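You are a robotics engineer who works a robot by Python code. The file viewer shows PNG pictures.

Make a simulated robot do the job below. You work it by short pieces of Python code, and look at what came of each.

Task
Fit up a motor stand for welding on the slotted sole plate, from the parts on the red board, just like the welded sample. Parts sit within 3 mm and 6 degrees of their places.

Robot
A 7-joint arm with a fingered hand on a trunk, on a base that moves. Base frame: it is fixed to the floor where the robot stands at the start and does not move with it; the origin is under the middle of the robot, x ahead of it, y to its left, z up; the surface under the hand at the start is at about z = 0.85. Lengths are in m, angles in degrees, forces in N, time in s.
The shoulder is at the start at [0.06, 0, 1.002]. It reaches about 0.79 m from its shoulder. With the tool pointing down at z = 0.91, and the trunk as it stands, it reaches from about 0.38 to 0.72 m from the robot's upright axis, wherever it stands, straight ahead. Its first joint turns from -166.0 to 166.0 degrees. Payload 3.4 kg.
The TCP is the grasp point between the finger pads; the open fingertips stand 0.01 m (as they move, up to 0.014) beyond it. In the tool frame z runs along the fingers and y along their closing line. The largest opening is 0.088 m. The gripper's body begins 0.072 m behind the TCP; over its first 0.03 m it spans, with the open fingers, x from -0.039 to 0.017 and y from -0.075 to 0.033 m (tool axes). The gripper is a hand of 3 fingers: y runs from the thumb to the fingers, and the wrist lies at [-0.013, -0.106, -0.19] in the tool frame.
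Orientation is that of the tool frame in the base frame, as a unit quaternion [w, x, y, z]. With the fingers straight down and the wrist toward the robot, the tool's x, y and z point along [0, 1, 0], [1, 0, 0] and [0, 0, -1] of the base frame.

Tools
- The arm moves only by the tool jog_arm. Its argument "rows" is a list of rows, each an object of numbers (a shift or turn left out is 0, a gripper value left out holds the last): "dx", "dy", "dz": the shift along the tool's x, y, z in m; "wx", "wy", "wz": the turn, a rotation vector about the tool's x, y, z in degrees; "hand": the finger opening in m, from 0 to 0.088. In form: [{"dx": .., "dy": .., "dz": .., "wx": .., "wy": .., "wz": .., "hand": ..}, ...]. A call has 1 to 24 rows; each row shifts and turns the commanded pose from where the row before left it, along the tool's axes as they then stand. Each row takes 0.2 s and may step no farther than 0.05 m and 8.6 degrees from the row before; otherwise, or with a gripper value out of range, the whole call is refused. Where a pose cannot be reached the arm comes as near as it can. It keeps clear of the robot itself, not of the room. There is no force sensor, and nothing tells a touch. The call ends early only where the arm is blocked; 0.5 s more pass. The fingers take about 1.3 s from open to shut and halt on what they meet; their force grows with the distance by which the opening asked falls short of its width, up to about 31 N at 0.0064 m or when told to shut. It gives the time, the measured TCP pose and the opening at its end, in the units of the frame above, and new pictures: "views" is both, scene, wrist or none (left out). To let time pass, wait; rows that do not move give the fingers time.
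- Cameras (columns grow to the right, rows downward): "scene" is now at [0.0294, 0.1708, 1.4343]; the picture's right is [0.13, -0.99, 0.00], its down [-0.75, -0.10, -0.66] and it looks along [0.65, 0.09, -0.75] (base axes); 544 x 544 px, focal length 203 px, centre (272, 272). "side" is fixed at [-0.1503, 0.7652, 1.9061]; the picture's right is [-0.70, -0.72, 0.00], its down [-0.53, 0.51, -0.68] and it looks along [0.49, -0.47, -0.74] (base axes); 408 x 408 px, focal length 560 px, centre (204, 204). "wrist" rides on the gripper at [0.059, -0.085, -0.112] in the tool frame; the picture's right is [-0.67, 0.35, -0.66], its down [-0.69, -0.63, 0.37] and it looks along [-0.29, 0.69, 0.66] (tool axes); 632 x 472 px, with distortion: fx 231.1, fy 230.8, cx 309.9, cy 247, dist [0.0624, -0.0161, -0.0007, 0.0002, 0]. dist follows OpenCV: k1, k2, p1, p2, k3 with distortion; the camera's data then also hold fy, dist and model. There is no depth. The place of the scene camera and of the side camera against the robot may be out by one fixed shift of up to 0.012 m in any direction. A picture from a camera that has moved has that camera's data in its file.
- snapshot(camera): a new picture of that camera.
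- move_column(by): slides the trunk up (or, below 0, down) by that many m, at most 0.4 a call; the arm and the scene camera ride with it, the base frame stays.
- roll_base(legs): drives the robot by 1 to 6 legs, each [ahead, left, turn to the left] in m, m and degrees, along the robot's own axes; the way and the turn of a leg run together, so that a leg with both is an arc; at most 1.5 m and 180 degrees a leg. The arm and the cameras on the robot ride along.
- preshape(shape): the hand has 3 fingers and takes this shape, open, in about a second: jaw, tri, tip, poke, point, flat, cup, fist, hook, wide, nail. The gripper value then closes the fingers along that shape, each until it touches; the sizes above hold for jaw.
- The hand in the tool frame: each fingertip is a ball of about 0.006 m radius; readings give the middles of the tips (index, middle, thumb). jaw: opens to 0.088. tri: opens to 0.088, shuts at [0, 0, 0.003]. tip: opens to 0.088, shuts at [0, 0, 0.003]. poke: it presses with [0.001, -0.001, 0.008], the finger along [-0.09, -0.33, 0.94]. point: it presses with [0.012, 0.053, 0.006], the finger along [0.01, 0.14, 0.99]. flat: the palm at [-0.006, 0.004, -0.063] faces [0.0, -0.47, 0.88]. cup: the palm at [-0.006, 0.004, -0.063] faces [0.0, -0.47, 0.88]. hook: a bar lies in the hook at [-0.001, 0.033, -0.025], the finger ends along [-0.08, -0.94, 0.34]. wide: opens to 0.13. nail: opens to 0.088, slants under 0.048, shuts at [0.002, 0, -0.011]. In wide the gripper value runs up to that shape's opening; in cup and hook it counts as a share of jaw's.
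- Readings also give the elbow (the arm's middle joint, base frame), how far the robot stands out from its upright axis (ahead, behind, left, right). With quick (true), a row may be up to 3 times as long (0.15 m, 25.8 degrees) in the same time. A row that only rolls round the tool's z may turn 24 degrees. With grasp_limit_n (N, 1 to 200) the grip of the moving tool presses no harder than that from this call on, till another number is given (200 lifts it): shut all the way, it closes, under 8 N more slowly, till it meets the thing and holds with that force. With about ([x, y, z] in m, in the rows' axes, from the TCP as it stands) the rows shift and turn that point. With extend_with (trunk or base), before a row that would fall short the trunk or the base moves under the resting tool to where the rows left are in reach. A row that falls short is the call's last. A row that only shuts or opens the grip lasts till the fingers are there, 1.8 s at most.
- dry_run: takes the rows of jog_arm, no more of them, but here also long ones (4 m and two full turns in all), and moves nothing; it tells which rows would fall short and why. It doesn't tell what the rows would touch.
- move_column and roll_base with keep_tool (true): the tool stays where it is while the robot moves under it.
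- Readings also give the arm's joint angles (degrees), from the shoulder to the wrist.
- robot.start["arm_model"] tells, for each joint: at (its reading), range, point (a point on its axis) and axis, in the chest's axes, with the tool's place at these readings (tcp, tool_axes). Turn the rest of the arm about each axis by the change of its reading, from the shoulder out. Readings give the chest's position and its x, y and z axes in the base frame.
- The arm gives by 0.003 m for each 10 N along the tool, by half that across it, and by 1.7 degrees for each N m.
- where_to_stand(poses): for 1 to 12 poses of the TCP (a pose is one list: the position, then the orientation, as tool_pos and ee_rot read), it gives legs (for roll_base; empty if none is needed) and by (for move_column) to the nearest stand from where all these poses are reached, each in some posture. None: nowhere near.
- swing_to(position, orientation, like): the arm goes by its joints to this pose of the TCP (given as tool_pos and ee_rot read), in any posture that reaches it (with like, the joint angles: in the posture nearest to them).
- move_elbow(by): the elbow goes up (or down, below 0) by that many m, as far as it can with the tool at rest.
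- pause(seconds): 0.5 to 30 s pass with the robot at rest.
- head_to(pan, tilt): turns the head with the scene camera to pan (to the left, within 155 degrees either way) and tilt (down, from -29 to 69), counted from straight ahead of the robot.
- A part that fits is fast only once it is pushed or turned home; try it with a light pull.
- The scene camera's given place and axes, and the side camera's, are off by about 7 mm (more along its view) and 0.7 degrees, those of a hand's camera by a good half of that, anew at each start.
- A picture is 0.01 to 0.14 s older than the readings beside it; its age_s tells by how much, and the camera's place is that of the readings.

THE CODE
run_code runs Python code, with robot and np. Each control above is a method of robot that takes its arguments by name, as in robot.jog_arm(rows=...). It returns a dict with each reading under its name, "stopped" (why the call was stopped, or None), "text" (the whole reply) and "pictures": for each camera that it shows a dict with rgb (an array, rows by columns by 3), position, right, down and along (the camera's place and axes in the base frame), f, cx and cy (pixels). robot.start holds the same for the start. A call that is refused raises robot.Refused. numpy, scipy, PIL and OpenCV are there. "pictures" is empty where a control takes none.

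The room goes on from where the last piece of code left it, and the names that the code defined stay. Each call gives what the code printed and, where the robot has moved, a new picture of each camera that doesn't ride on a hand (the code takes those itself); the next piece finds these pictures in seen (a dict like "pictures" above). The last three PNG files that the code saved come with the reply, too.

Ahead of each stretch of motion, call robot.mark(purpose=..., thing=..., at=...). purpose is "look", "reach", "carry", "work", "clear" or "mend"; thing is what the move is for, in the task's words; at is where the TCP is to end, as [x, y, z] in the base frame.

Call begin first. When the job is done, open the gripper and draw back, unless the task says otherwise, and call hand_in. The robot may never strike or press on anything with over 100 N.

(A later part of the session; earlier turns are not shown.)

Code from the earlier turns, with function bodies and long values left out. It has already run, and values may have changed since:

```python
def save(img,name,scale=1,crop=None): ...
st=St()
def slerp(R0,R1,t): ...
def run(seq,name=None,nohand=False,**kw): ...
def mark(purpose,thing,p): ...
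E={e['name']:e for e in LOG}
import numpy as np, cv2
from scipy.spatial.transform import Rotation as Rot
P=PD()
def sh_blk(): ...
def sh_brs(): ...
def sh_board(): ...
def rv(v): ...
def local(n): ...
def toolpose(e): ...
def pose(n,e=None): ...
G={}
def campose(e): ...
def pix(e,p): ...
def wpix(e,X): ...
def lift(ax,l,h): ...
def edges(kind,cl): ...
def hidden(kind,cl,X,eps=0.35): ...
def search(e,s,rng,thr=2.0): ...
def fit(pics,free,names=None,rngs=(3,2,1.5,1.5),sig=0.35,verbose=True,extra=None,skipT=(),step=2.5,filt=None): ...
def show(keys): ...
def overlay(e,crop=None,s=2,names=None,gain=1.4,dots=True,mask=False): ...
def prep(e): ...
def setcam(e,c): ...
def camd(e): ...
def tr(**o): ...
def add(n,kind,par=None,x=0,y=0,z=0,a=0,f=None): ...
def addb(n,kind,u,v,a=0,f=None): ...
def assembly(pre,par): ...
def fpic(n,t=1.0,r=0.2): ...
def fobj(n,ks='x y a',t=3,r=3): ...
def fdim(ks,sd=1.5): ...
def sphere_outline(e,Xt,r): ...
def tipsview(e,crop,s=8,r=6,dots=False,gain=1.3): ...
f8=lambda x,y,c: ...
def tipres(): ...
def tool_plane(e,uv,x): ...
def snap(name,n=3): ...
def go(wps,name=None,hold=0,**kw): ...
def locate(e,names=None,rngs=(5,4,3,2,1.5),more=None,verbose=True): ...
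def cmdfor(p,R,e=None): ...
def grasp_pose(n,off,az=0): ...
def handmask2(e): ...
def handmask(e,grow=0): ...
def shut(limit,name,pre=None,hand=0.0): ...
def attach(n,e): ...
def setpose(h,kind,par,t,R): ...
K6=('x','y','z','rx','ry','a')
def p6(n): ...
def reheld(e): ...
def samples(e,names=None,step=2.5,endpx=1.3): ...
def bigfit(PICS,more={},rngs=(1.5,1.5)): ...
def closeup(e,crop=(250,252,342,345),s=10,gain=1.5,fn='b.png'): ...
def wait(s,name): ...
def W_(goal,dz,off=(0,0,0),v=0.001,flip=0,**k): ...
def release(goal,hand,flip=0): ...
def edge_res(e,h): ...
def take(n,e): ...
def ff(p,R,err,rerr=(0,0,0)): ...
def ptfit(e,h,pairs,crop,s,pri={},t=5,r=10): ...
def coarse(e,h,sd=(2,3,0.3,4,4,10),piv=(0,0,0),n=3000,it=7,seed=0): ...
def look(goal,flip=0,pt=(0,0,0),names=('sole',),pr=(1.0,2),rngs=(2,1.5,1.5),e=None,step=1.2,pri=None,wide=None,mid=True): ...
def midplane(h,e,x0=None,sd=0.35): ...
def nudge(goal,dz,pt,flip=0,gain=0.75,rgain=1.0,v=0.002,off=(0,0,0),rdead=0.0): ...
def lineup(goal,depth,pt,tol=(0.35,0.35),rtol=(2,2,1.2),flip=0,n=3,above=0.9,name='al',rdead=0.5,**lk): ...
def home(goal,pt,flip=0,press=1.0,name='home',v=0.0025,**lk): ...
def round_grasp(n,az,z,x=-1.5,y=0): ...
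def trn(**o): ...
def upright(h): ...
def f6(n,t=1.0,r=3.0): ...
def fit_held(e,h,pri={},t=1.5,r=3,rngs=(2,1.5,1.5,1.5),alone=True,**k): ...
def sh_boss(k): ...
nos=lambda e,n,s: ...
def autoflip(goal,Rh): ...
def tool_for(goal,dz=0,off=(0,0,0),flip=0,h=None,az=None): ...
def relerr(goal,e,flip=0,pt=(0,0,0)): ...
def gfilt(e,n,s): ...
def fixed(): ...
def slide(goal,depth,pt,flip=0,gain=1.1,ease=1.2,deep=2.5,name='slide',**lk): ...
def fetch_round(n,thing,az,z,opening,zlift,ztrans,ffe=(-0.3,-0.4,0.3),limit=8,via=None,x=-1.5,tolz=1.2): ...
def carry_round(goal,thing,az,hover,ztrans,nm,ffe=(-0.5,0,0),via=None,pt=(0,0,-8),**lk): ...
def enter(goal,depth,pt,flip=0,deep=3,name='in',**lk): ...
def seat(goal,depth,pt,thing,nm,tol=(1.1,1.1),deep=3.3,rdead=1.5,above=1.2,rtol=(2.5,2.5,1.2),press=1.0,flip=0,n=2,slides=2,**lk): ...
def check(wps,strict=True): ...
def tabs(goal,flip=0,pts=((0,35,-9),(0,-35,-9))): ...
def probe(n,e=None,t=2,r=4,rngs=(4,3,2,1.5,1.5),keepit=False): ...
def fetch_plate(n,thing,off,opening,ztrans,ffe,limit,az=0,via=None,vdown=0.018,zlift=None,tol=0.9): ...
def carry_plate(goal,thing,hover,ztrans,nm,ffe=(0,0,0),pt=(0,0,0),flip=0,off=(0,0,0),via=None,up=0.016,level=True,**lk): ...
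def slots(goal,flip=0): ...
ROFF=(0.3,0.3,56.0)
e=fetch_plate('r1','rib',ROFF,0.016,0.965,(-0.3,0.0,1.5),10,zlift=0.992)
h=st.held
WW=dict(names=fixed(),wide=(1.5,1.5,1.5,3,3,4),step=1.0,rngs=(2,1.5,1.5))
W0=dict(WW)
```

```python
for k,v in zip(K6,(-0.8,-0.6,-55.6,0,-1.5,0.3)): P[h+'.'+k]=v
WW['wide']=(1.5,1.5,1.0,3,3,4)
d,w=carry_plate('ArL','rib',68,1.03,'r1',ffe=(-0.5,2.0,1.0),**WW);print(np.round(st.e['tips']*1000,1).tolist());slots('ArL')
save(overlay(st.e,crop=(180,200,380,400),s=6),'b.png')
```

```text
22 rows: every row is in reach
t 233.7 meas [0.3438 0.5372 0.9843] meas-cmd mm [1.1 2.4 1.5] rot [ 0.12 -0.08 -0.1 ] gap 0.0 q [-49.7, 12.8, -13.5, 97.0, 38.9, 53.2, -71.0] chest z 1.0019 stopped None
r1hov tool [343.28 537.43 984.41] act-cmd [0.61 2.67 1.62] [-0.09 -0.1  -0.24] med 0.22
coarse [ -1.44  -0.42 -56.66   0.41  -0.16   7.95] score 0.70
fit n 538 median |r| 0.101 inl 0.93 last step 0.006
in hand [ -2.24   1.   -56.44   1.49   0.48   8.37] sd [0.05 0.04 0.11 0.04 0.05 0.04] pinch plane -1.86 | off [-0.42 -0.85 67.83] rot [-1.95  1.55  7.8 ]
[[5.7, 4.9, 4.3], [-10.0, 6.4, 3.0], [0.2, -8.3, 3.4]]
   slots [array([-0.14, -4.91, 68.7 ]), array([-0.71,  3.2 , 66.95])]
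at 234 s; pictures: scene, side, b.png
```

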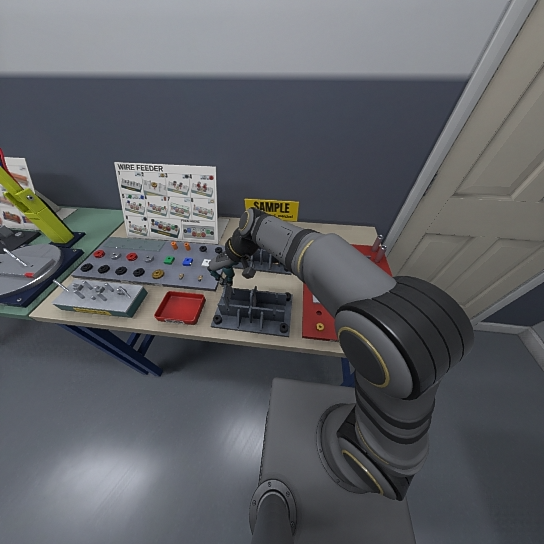

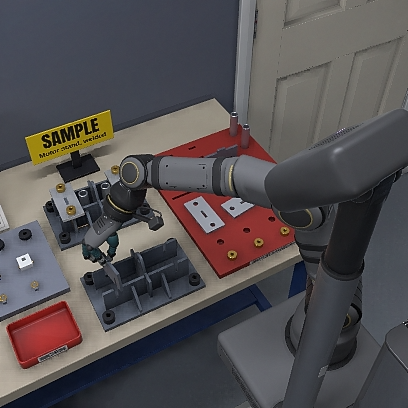

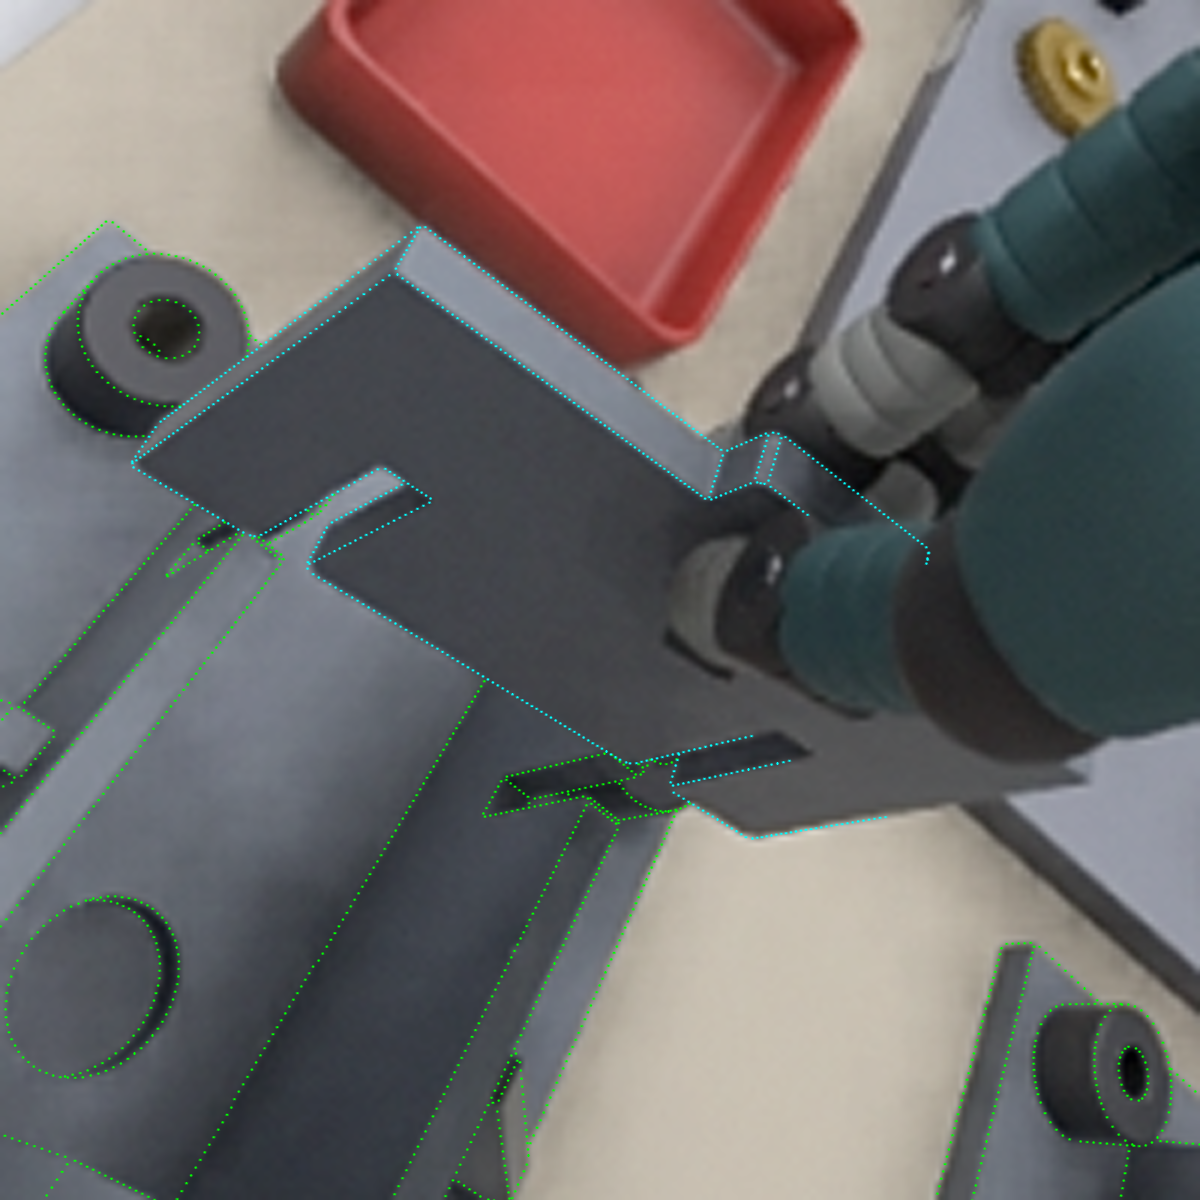

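```python
def ease(a,name,ts=(0.3,0.65,0.9,1,1,1,1)):
    p0,R0=st.p.copy(),st.R.copy()
    return run([(p0+(a['p']-p0)*t,slerp(R0,a['R'],t),st.hand) for t in ts],name)
ease(nudge('ArL',62,(0,0,0),0,gain=0.75,rgain=0.85,rdead=0.5),'r1al')
d,w=look('ArL',**WW);slots('ArL');print(np.round(st.e['tips']*1000,1).tolist())
save(overlay(st.e,crop=(180,200,380,400),s=6),'b.png')
```

```text
t 235.2 meas [0.3413 0.5355 0.9778] meas-cmd mm [-0.7  1.8  0.7] rot [ 0.12 -0.02 -0.19] gap 0.0 q [-51.0, 9.5, -13.5, 103.1, 38.8, 45.1, -67.0] chest z 1.0019 stopped None
r1al tool [342.02 535.98 977.37] act-cmd [0.   2.26 0.32] [-0.12 -0.02 -0.21] med 0.21
coarse [ -0.35   0.21 -58.     0.75  -0.37   7.96] score 0.65
fit n 538 median |r| 0.112 inl 0.95 last step 0.003
in hand [ -1.77   1.78 -56.55   1.93  -0.09   8.77] sd [0.05 0.04 0.11 0.04 0.05 0.04] pinch plane -1.87 | off [-1.48 -0.09 60.57] rot [0.3  0.66 1.61]
   slots [array([-1.47, -0.94, 60.91]), array([-1.5 ,  0.75, 60.23])]
[[6.4, 3.1, 4.2], [-9.8, 6.5, 3.5], [0.2, -8.3, 3.4]]
at 235 s; pictures: scene, side, b.png
```

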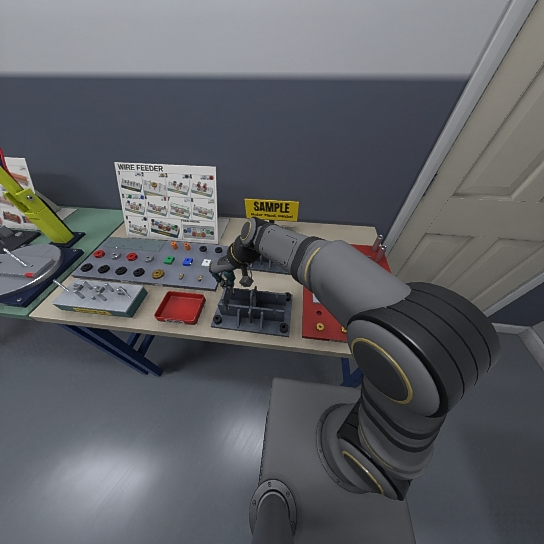

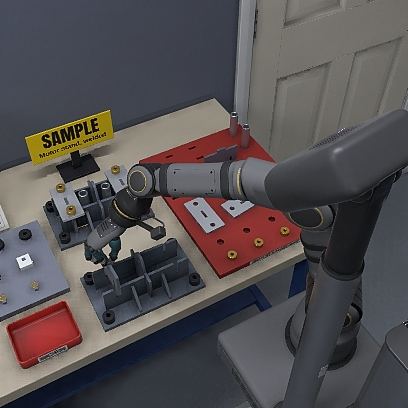

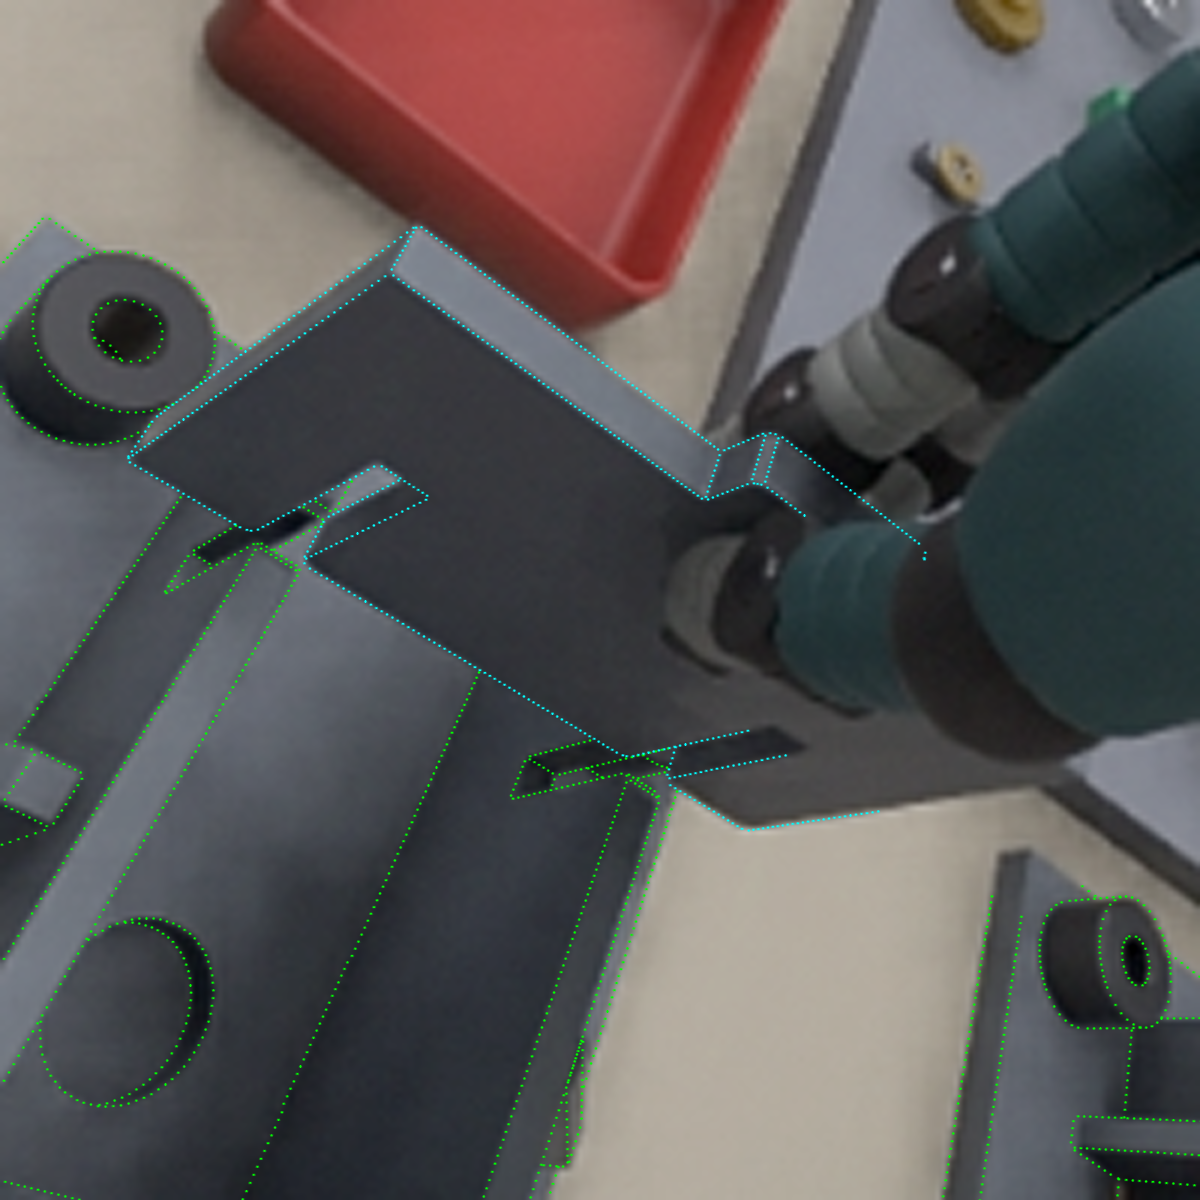

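```python
def straddle(goal,nm,thing,flip=0):
    mark('work',thing,tool_for(goal,flip=flip)[0]/1000)
    a=nudge(goal,60.3,(0,0,0),flip,gain=0.75,rgain=0.85,rdead=0.5);p0,R0=st.p.copy(),st.R.copy()
    seq=[(p0+(a['p']-p0)*t,slerp(R0,a['R'],t),st.hand) for t in (0.6,1,1)]+[(a['p']-[0,0,z/1000],a['R'],st.hand) for z in (1.5,3.5,7,12,17,22,25.5,27,27,27)]
    run(seq,nm+'in');d,w=look(goal,flip,**W0);slots(goal,flip);return d,w
def lap(goal,nm,flip=0):
    a=nudge(goal,31,(0,0,30),flip,gain=0.8,rgain=0.7,v=0.001,rdead=0.5)
    go([a,dict(p=a['p']-[0,0,0.007],v=0.0022)],nm+'in',hold=1);d,w=look(goal,flip,**W0);slots(goal,flip)
    if d[2]<27 and np.abs(w).max()<2.5:
        a=nudge(goal,3,(0,0,30),flip,gain=0.5,rgain=0,v=0.005)
        go([a,dict(p=a['p']-[0,0,0.0042],v=0.002)],nm+'home',hold=2);d,w=look(goal,flip,**W0);slots(goal,flip)
    return d,w
d,w=straddle('ArL','r1','rib')
save(overlay(st.e,crop=(180,200,380,400),s=6),'b.png')
```

```text
t 237.9 meas [0.343  0.5346 0.9509] meas-cmd mm [0.4 0.8 1.1] rot [-0.05  0.07 -0.13] gap 0.0 q [-50.4, 10.8, -12.5, 106.3, 41.4, 40.3, -69.7] chest z 1.0019 stopped None
r1in tool [343.38 535.62 951.75] act-cmd [0.77 1.86 1.96] [-0.16  0.06 -0.24] med 0.22
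fit n 454 median |r| 0.093 inl 0.96 last step 0.007
in hand [ -1.83   2.2  -56.8    2.33   0.09   8.46] sd [0.06 0.04 0.12 0.05 0.05 0.05] pinch plane -1.87 | off [-0.09 -0.45 34.68] rot [ 0.15  0.58 -0.09]
   slots [array([-0.09, -0.4 , 34.99]), array([-0.09, -0.49, 34.38])]
at 238 s; pictures: scene, side, b.png
```

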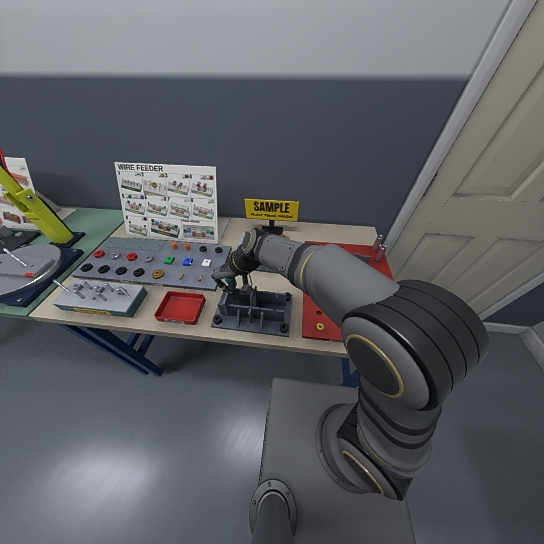

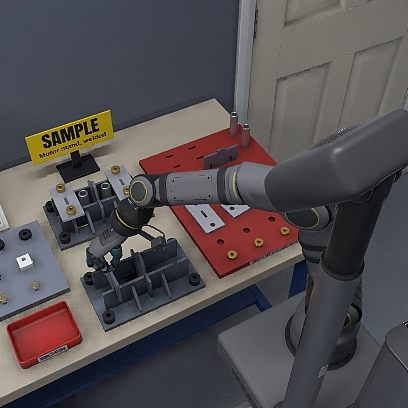

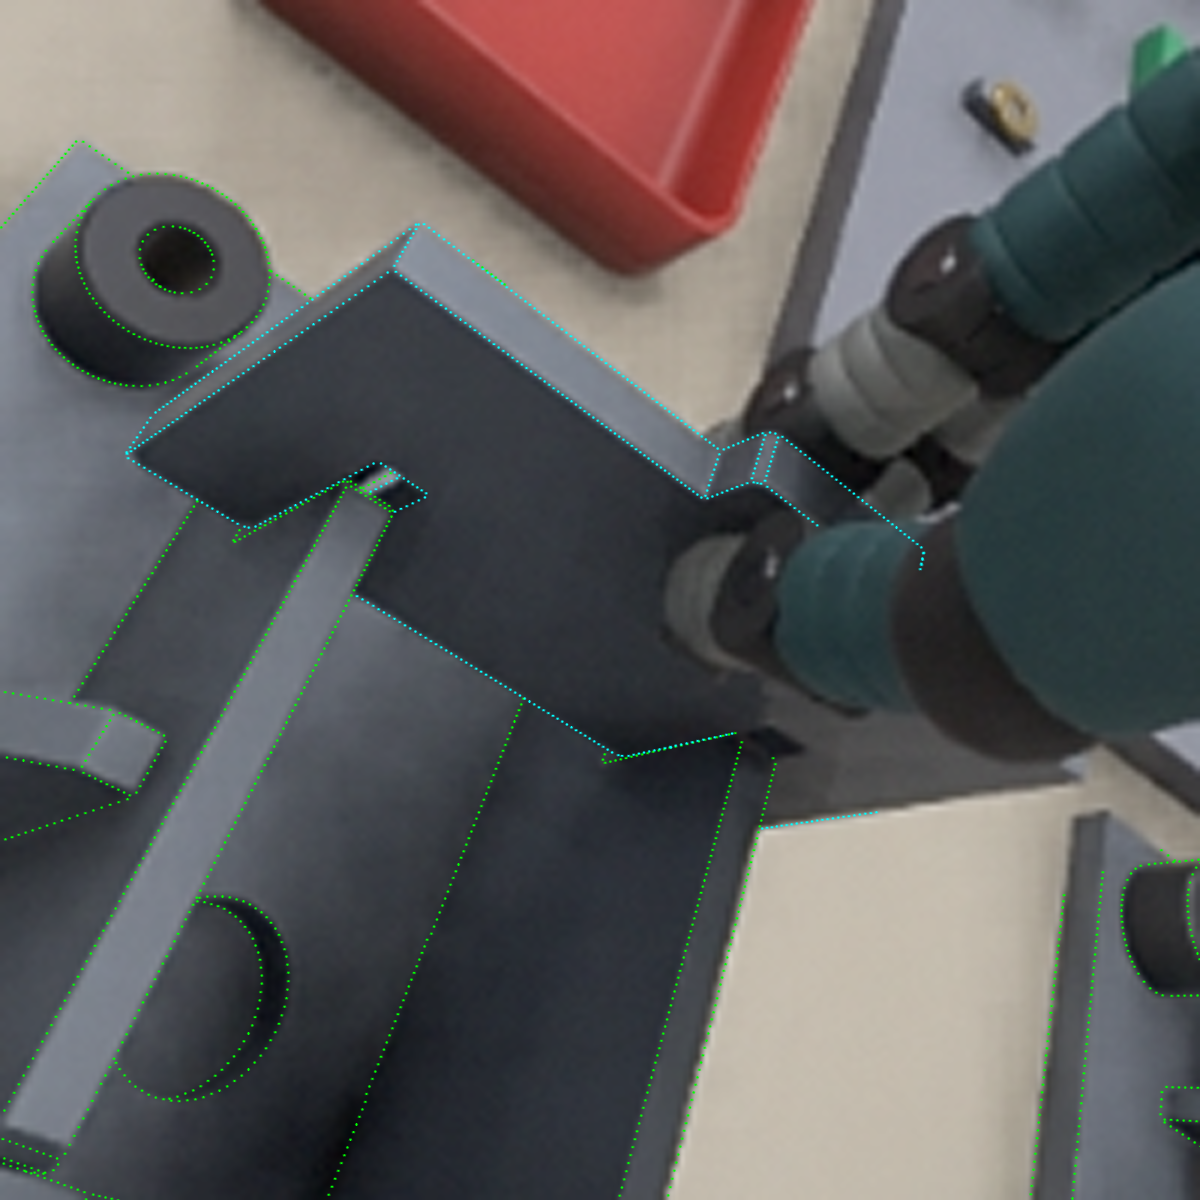

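```python
d,w=lap('ArL','r1')
save(overlay(st.e,crop=(180,200,380,400),s=6),'b.png')
```

```text
t 239.8 meas [0.3439 0.5341 0.9397] meas-cmd mm [ 1.6 -0.1  0.6] rot [ 0.1  -0.09 -0.13] gap 0.0 q [-55.5, 11.8, -17.9, 107.8, 44.8, 38.8, -73.1] chest z 1.0018 stopped None
r1in_2 tool [343.21 536.15 939.82] act-cmd [0.95 1.96 0.7 ] [-0.11 -0.09 -0.26] med 0.24
fit n 416 median |r| 0.091 inl 0.94 last step 0.008
in hand [ -1.81   2.28 -56.7    2.31   0.1    8.34] sd [0.06 0.05 0.13 0.05 0.05 0.06] pinch plane -1.83 | off [ 0.2   0.15 22.83] rot [ 0.19  0.02 -0.23]
   slots [array([ 0.2 ,  0.28, 22.84]), array([ 0.2 ,  0.03, 22.82])]
t 241.7 meas [0.3421 0.5358 0.9163] meas-cmd mm [-0.1  1.6  1.2] rot [ 0.1  -0.09 -0.13] gap 0.0 q [-54.2, 13.8, -16.4, 109.7, 48.8, 36.0, -77.7] chest z 1.0018 stopped None
r1home tool [342.61 536.72 916.66] act-cmd [0.47 2.56 1.57] [-0.1  -0.13 -0.3 ] med 0.26
fit n 363 median |r| 0.116 inl 0.91 last step 0.063
in hand [ -1.94   1.88 -56.5    1.89   0.1    8.13] sd [0.12 0.07 0.15 0.08 0.11 0.11] pinch plane -1.96 | off [ 0.01  0.55 -0.11] rot [ 0.14 -0.45 -0.48]
   slots [array([ 0.02,  0.8 , -0.34]), array([0.01, 0.3 , 0.13])]
at 242 s; pictures: scene, side, b.png
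```

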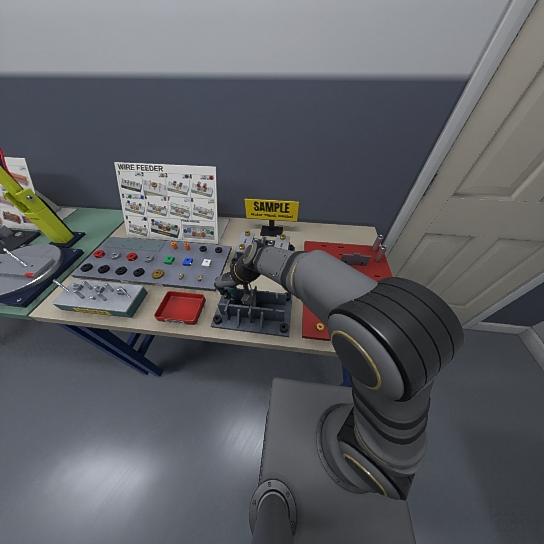

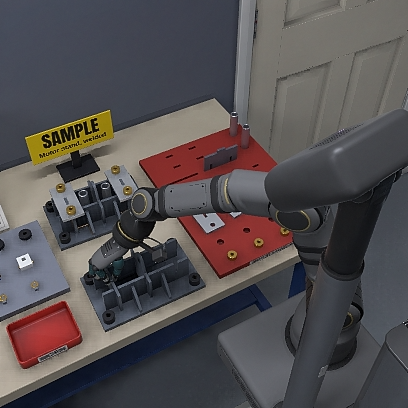

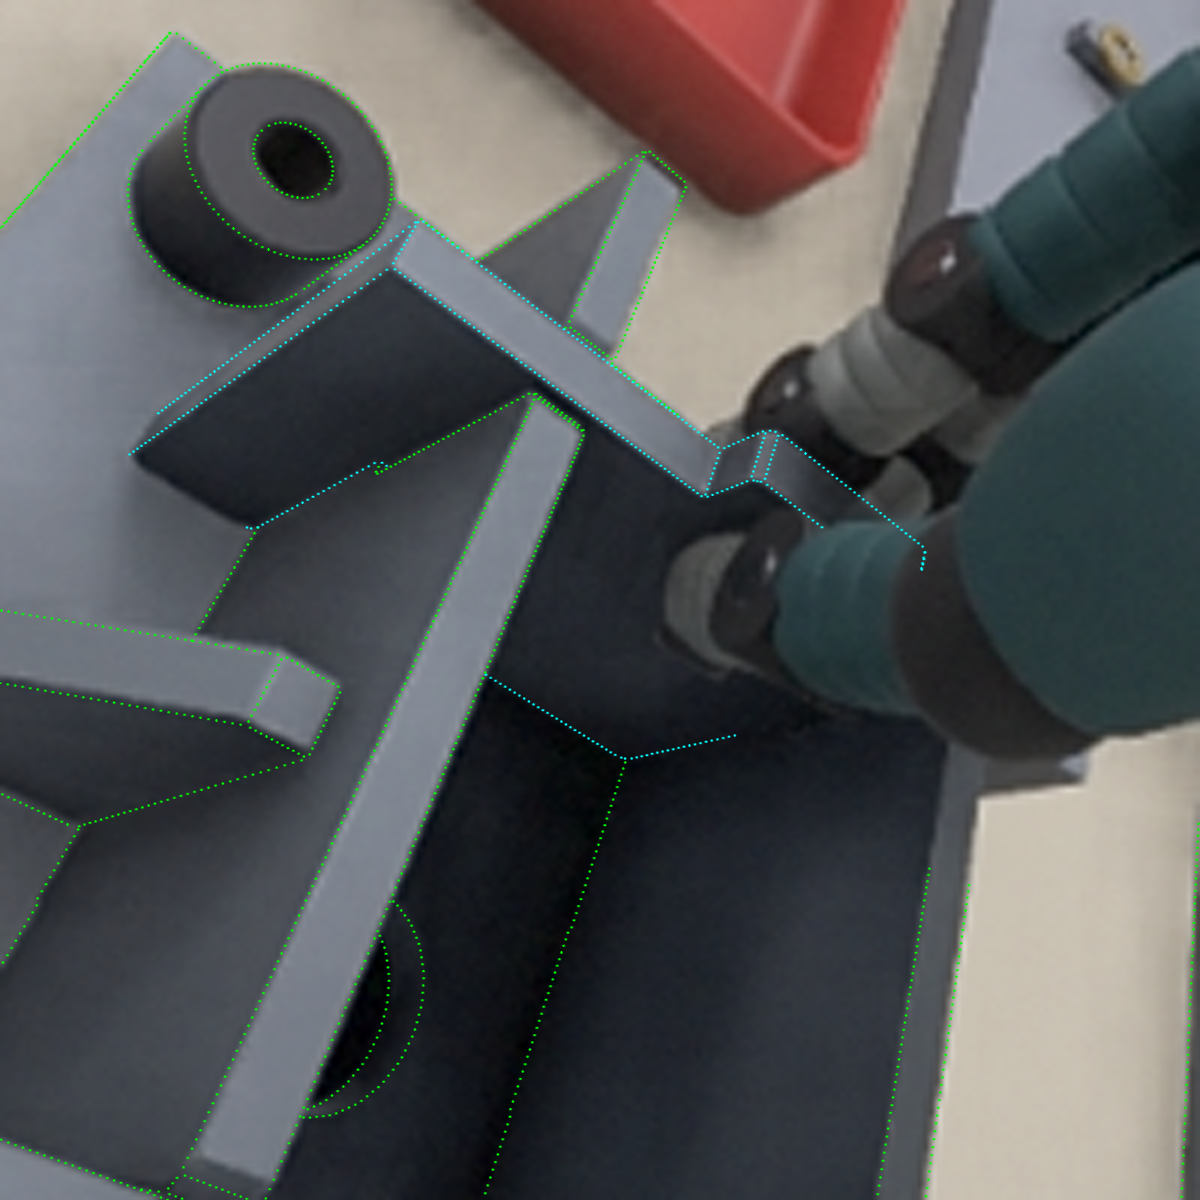

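```python
mark('clear','rib',[st.p[0],st.p[1],0.985])
release('ArL',0.016)
e=fetch_plate('r2','rib',(0.6,0.3,56.0),0.016,0.97,(-0.5,0.2,1.3),10,zlift=0.995)
save(overlay(e,crop=(180,200,380,400),s=6),'a.png')
```

```text
t 243.1 meas [0.3416 0.5357 0.9161] meas-cmd mm [-0.5  1.5  1. ] rot [ 0.1  -0.09 -0.13] gap 0.017 q [-54.2, 13.8, -16.4, 109.8, 48.9, 35.9, -77.7] chest z 1.0018 stopped None
17 rows: every row is in reach
t 247.4 meas [0.5759 0.1233 0.9118] meas-cmd mm [-2.2  0.7  3.4] rot [-0.09  0.07 -0.15] gap 0.0166 q [-17.9, 31.9, -37.4, 91.3, 48.3, 32.7, -43.8] chest z 1.0013 stopped None
fit n 415 median |r| 0.088 inl 0.92 last step 0.013
r2pre tool [576.99 122.89 911.15] act-cmd [-1.11  0.32  2.73] [-0.11  0.15 -0.24] act-read [ 0.98 -0.35 -0.51 -0.01  0.01 -0.07]
to go [ 0.43 -0.21 -1.43]
t 248.8 meas [0.5761 0.1235 0.9116] meas-cmd mm [-2.   0.9  3.2] rot [-0.09  0.07 -0.15] gap 0.0019 q [-17.9, 31.9, -37.3, 91.3, 48.4, 32.7, -43.8] chest z 1.0013 stopped None
fit n 255 median |r| 0.091 inl 0.98 last step 0.011
r2grip tool [577.1  123.27 910.83] act-cmd [-1.    0.7   2.41] [-0.09  0.13 -0.23] act-read [ 0.99 -0.23 -0.63 -0.   -0.01 -0.07]
in hand [ -0.15  -0.8  -57.11   0.09  -0.13   0.22]
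fit n 378 median |r| 0.103 inl 0.83 last step 0.026
r2@r2grip [ -0.08  -0.73 -56.73   0.07  -1.53   0.19] [0.12 0.07 0.14 0.08 0.15 0.08]
[[4.9, 4.6, 4.8], [-9.0, 5.8, 3.2], [0.2, -8.0, 1.9]]
at 249 s; pictures: scene, side, a.png
```

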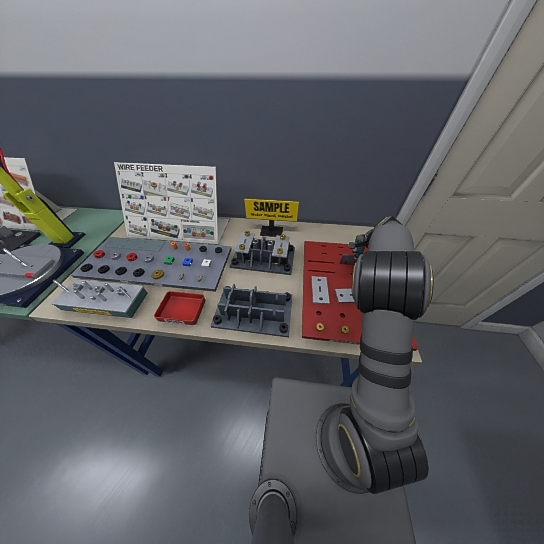

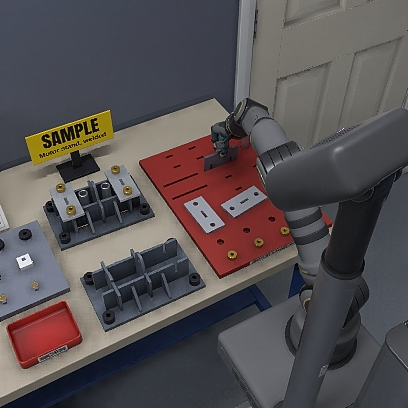

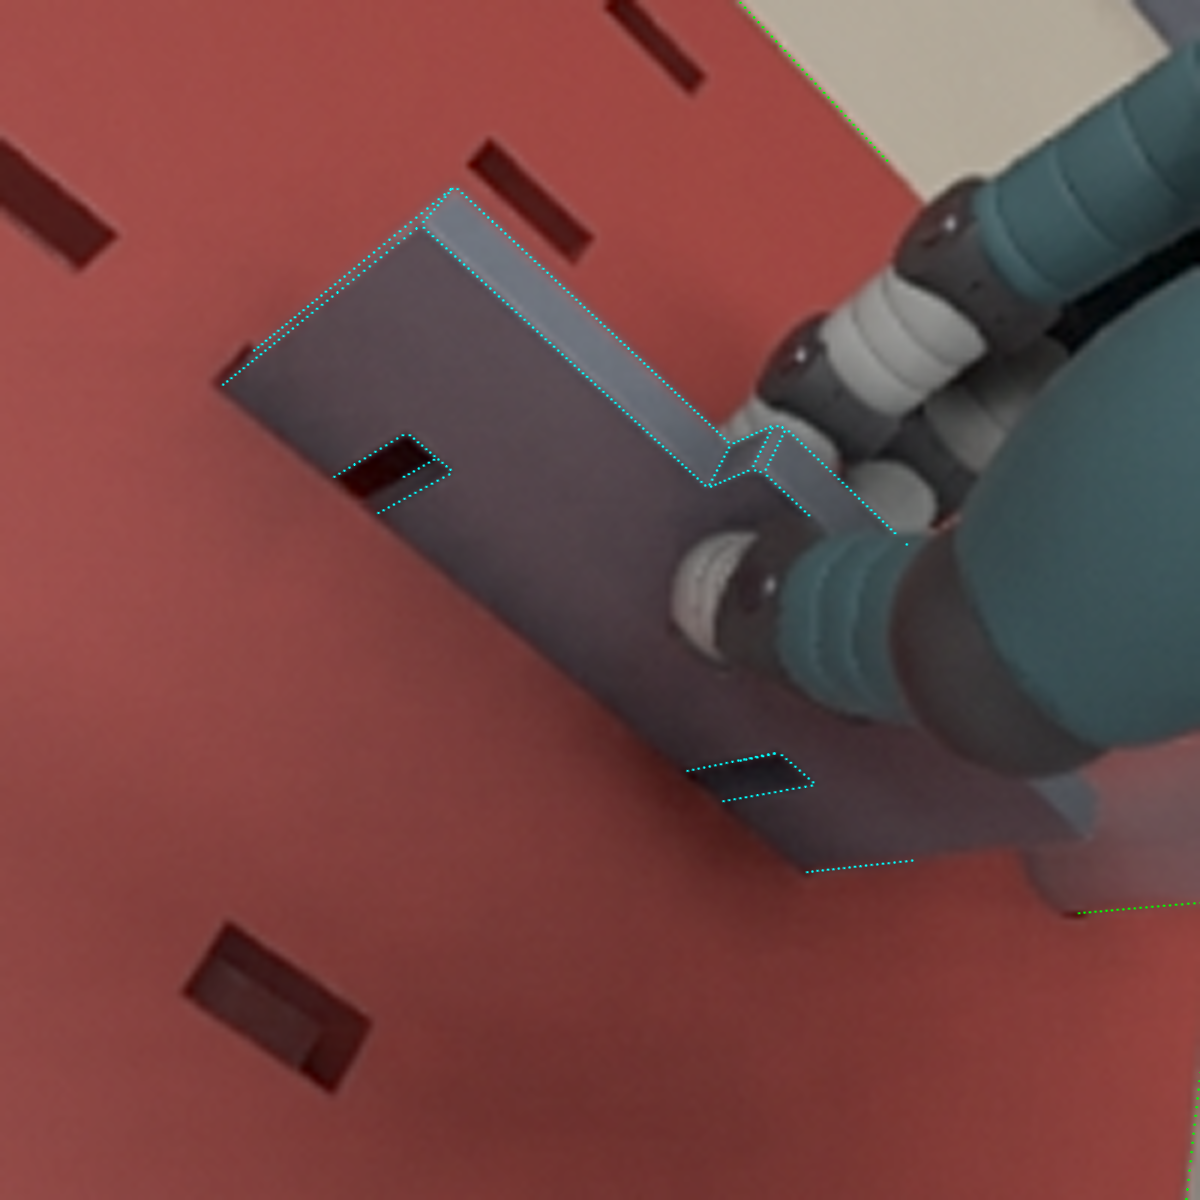

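```python
h=st.held
for k,v in zip(K6,(-1.5,-0.2,-57.0,0.6,0,1.0)): P[h+'.'+k]=v
WW=dict(names=fixed(),wide=(1.5,1.5,1.0,3,3,5),step=1.0,rngs=(2,1.5,1.5));W0=dict(WW);W0.pop('wide')
d,w=carry_plate('ArR','rib',68,1.005,'r2',ffe=(0.0,2.0,1.0),**WW);print(np.round(st.e['tips']*1000,1).tolist());slots('ArR')
save(overlay(st.e,crop=(180,200,380,400),s=6),'b.png')
```

```text
18 rows: every row is in reach
t 253.6 meas [0.338  0.3963 0.9891] meas-cmd mm [-1.8  2.1  4.9] rot [-0.04  0.13 -0.21] gap 0.0011 q [-41.1, -3.8, -22.6, 115.7, 38.9, 59.5, -87.8] chest z 1.0015 stopped None
r2hov tool [337.81 396.85 988.75] act-cmd [-1.9   2.72  4.52] [-0.13  0.12 -0.29] med 0.20
coarse [ -3.23   0.1  -56.55   0.69   1.15  -0.11] score 0.69
fit n 560 median |r| 0.197 inl 0.87 last step 0.060
in hand [ -3.42  -0.45 -57.3    0.71   1.93  -0.25] sd [0.06 0.04 0.11 0.05 0.05 0.05] pinch plane -1.57 | off [-1.83 -1.38 71.23] rot [-2.06  0.24 -1.55]
[[3.5, 4.1, 4.4], [-8.5, 6.2, 3.9], [0.2, -8.0, 1.9]]
   slots [array([-1.82, -0.56, 71.34]), array([-1.84, -2.19, 71.11])]
at 254 s; pictures: scene, side, b.png
```

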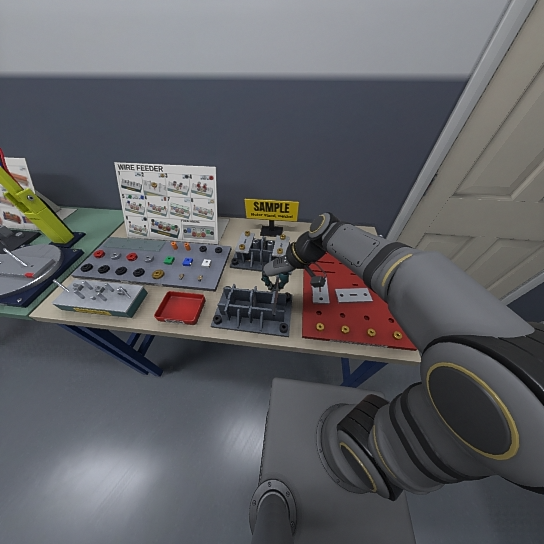

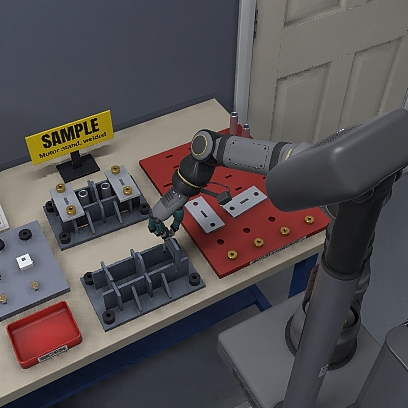

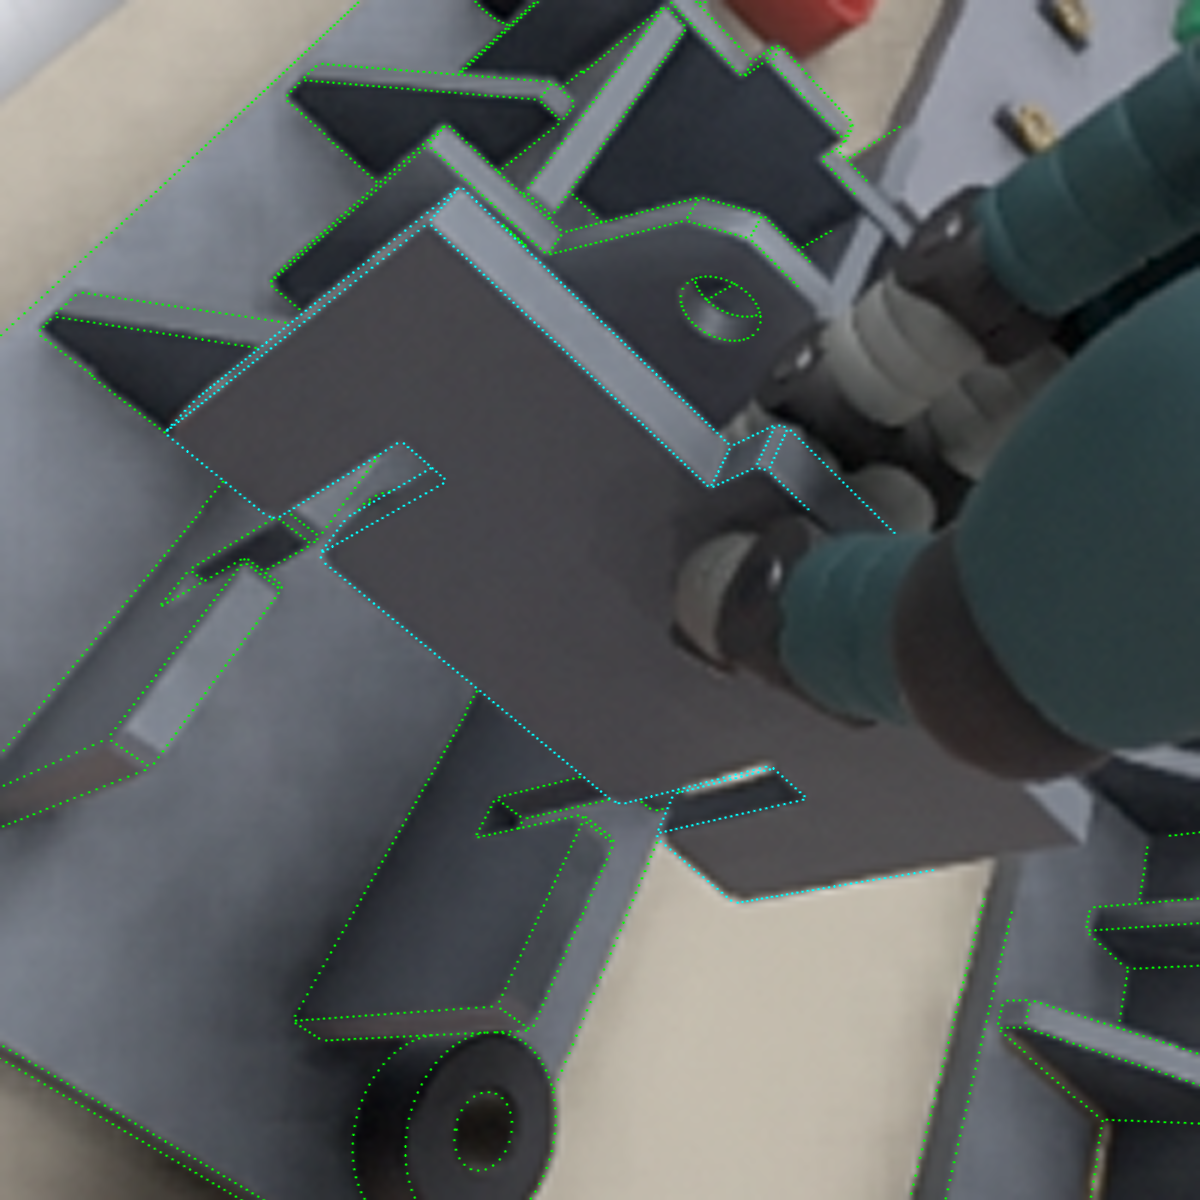

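```python
ease(nudge('ArR',63,(0,0,0),0,gain=0.7,rgain=0.85,rdead=0.5),'r2al',ts=(0.3,0.65,0.9,1,1,1))
d,w=look('ArR',**WW);slots('ArR')
if np.abs(d[:2]).max()<2.0 and np.abs(w).max()<2.5:
    d,w=straddle('ArR','r2','rib')
    if d[2]<37 and np.abs(d[:2]).max()<1.5 and np.abs(w).max()<2: d,w=lap('ArR','r2')
save(overlay(st.e,crop=(180,200,380,400),s=6),'b.png')
```

```text
t 254.9 meas [0.3406 0.3958 0.9782] meas-cmd mm [-0.4  2.5  2.1] rot [-0.32  0.33 -0.  ] gap 0.001 q [-40.4, -2.0, -23.5, 116.5, 42.2, 59.9, -93.0] chest z 1.0015 stopped None
r2al tool [339.78 396.05 978.5 ] act-cmd [-1.14  2.74  2.42] [-0.4   0.31 -0.16] med 0.21
coarse [ -4.08   0.01 -57.72   1.34   3.05   0.01] score 0.73
fit n 596 median |r| 0.144 inl 0.87 last step 0.022
in hand [ -4.47   1.15 -57.35   2.3    3.08   0.35] sd [0.05 0.04 0.1  0.04 0.05 0.05] pinch plane -1.52 | off [-1.56 -1.7  60.82] rot [-1.74  2.02  0.51]
   slots [array([-1.54, -1.95, 61.88]), array([-1.58, -1.45, 59.76])]
t 257.6 meas [0.3385 0.3956 0.951 ] meas-cmd mm [-1.8  2.5  2.4] rot [-0.13  0.09 -0.19] gap 0.0016 q [-39.9, -1.3, -23.9, 121.8, 47.4, 54.8, -100.8] chest z 1.0015 stopped None
r2in tool [339.12 394.96 950.46] act-cmd [-1.26  1.85  1.84] [-0.1   0.21 -0.17] med 0.21
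fit n 483 median |r| 0.144 inl 0.90 last step 0.016
in hand [ -4.03   0.84 -57.37   2.     2.47  -0.67] sd [0.05 0.04 0.12 0.05 0.06 0.05] pinch plane -1.65 | off [-0.08 -0.57 32.74] rot [ 0.66 -0.09 -0.95]
   slots [array([-0.07, -0.08, 32.69]), array([-0.08, -1.07, 32.78])]
t 259.2 meas [0.3403 0.3962 0.9403] meas-cmd mm [-0.2  2.1  0.4] rot [-0.25 -0.01 -0.17] gap 0.0015 q [-40.0, 0.2, -23.7, 121.9, 48.2, 54.1, -102.3] chest z 1.0015 stopped None
r2in_2 tool [340.1  396.3  941.38] act-cmd [-0.38  2.25  1.51] [-0.22  0.11 -0.28] med 0.21
fit n 457 median |r| 0.127 inl 0.90 last step 0.036
in hand [ -4.2    1.88 -57.52   3.08   2.78  -0.36] sd [0.06 0.05 0.12 0.05 0.06 0.06] pinch plane -1.52 | off [-0.04  0.04 23.47] rot [-0.25  0.88 -0.06]
   slots [array([-0.04,  0.07, 23.94]), array([-0.05,  0.01, 23.01])]
t 261.2 meas [0.339  0.3957 0.9187] meas-cmd mm [-1.2  1.8  3.5] rot [-0.26  0.1  -0.17] gap 0.0015 q [-39.4, 2.9, -23.6, 124.0, 52.0, 51.8, -107.5] chest z 1.0016 stopped None
r2home tool [339.67 396.16 917.11] act-cmd [-0.61  2.2   1.91] [-0.14 -0.   -0.29] med 0.24
fit n 357 median |r| 0.132 inl 0.88 last step 0.074
in hand [ -4.53   1.39 -57.25   2.46   3.08  -0.08] sd [0.24 0.1  0.15 0.11 0.26 0.13] pinch plane -1.57 | off [ 0.11 -0.36 -0.52] rot [-0.47  0.15  0.18]
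   slots [array([ 0.11, -0.46, -0.44]), array([ 0.11, -0.27, -0.6 ])]
at 261 s; pictures: scene, side, b.png
```

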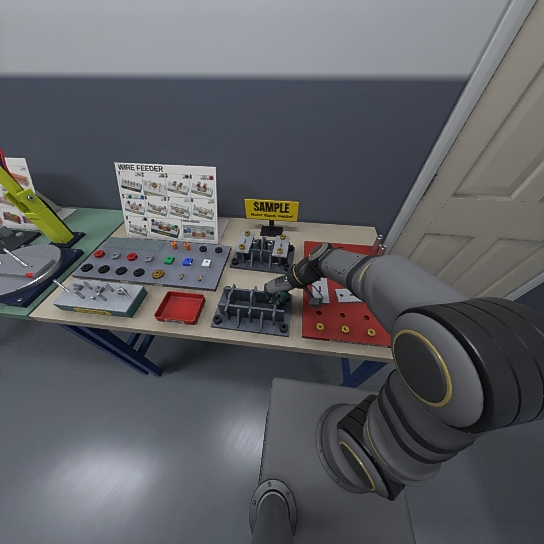

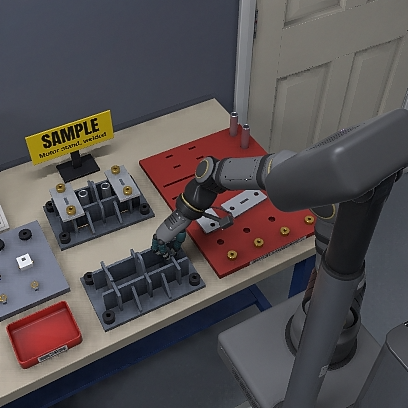

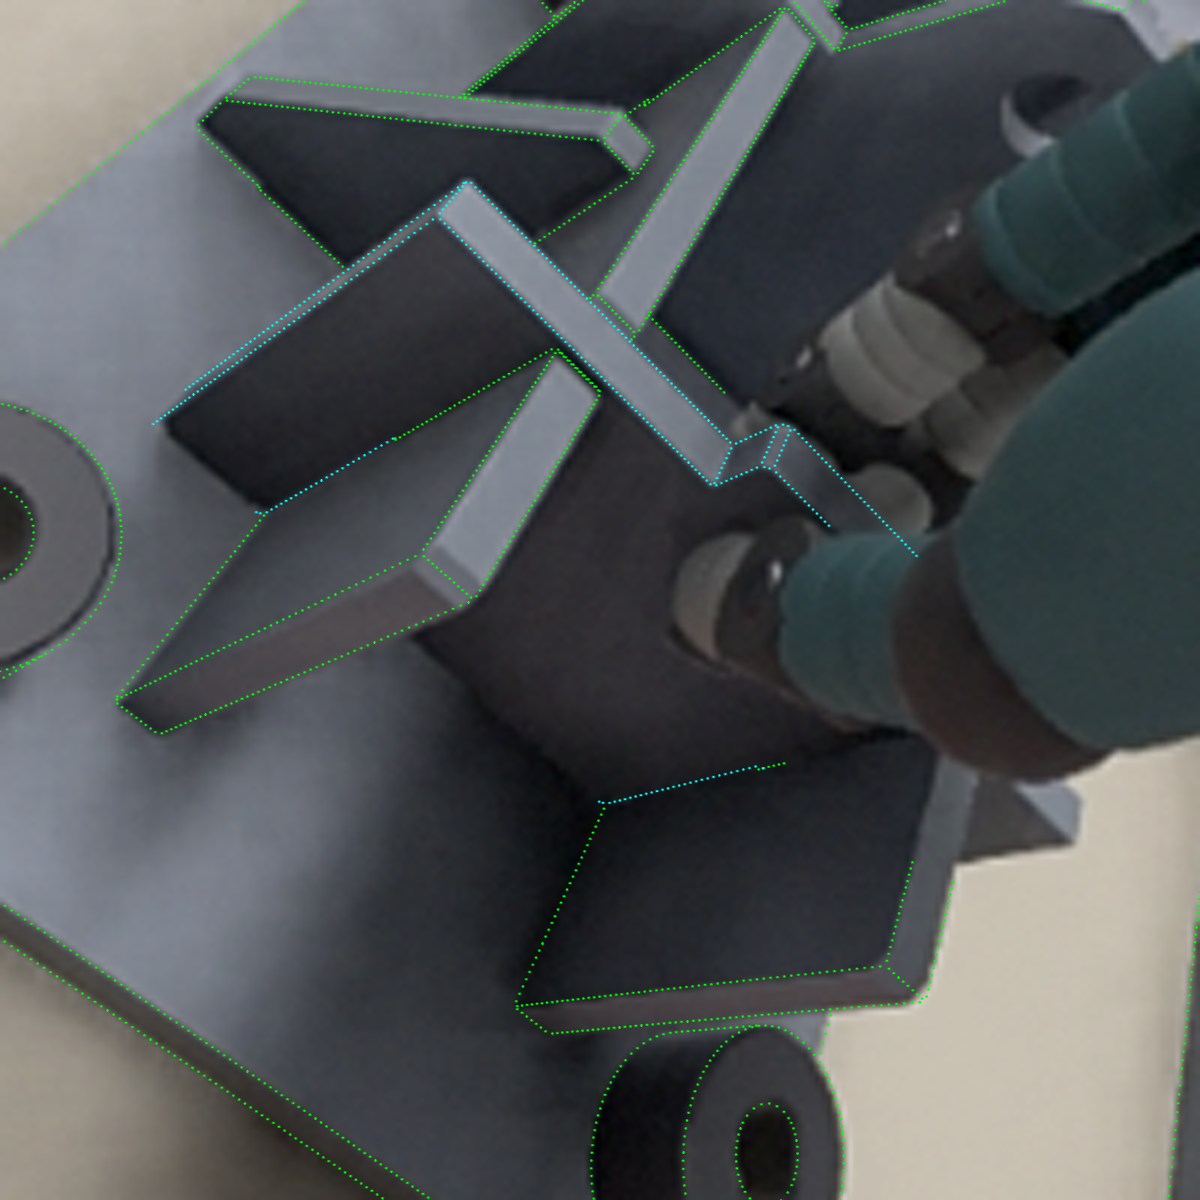

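```python
seen_=set()
for k,e in E.items():
    T=np.round(e['tips']*1000,1);g=round(float((T[0,1]+T[1,1])/2-T[2,1]-12),0)
    if g>8 and (g not in seen_): seen_.add(g);print(k,g,T.tolist())
for n in ['p1','p2','ApL','ApR','board']: print(n,np.round(pose(n)[0],2),np.round(np.degrees(Rot.from_matrix(pose(n)[1]).as_rotvec()),2),p6(n))
for n in ['p1','p2']:
    gp,gR=grasp_pose(n,(0,0,8),90);print(n,gp)
    check([dict(p=[st.p[0],st.p[1],0.96]),dict(p=[gp[0]/1000,gp[1]/1000,0.95],R=gR),dict(p=gp/1000),dict(p=[gp[0]/1000,gp[1]/1000,0.97]),dict(p=[0.343,0.5345,0.97],az=89),dict(p=[0.343,0.5345,0.928])],strict=False)
print([k for k in E if 'bk' in k][:12])
save(overlay(E['luggrip'],crop=(60,300,300,472),s=5),'a.png')
```

```text
start 88.0 [[4.5, 49.2, 2.1], [-9.2, 50.2, 2.7], [-0.1, -49.8, 1.1]]
V3 31.0 [[4.8, 19.9, 4.8], [-8.1, 21.2, 2.7], [-0.4, -22.0, 1.8]]
g2pre 20.0 [[5.4, 14.3, 2.5], [-9.6, 16.5, 2.4], [-0.2, -16.5, 2.3]]
g4pre 21.0 [[5.4, 17.0, 3.4], [-10.5, 16.3, 3.5], [-1.2, -16.4, 3.7]]
bk1pre 40.0 [[5.3, 26.4, 3.1], [-8.6, 25.2, 3.3], [-1.6, -26.3, 1.4]]
bk1hov 19.0 [[5.4, 15.1, 3.4], [-9.5, 15.7, 3.0], [0.3, -15.8, 2.9]]
wFabove 17.0 [[4.4, 14.5, 3.4], [-9.1, 13.5, 3.4], [-0.5, -15.2, 1.8]]
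r1pre 16.0 [[5.1, 14.2, 4.5], [-9.7, 13.5, 2.7], [-0.7, -14.5, 3.1]]
p1 [438.3  251.88 866.09] [0.   0.   2.17] [-43.43 104.29   0.     0.     0.     2.2 ]
p2 [426.82 142.58 866.09] [  0.     0.   -81.12] [-54.86  -5.02   0.     0.     0.   -81.09]
ApL [342.72 534.49 920.42] [ 0.    0.   -0.93] [0. 0. 0. 0. 0. 0.]
ApR [340.45 394.61 920.42] [ 0.    0.   -0.93] [0. 0. 0. 0. 0. 0.]
board [481.68 147.56 866.09] [ 0.    0.   -0.03] [481.68 147.56 866.09   0.     0.    -0.03]
p1 [438.3039 251.8771 874.0918]
17 rows: every row is in reach
p2 [426.8182 142.5779 874.0918]
26 rows: every row is in reach
['bk1pre', 'bk1grip', 'bk1hov', 'bk1al', 'bk1al_2', 'bk1al_3', 'bk1in', 'bk1sl', 'bk1home', 'bk2pre', 'bk2grip', 'bk2hov']
at 261 s; pictures: scene, side, a.png
```

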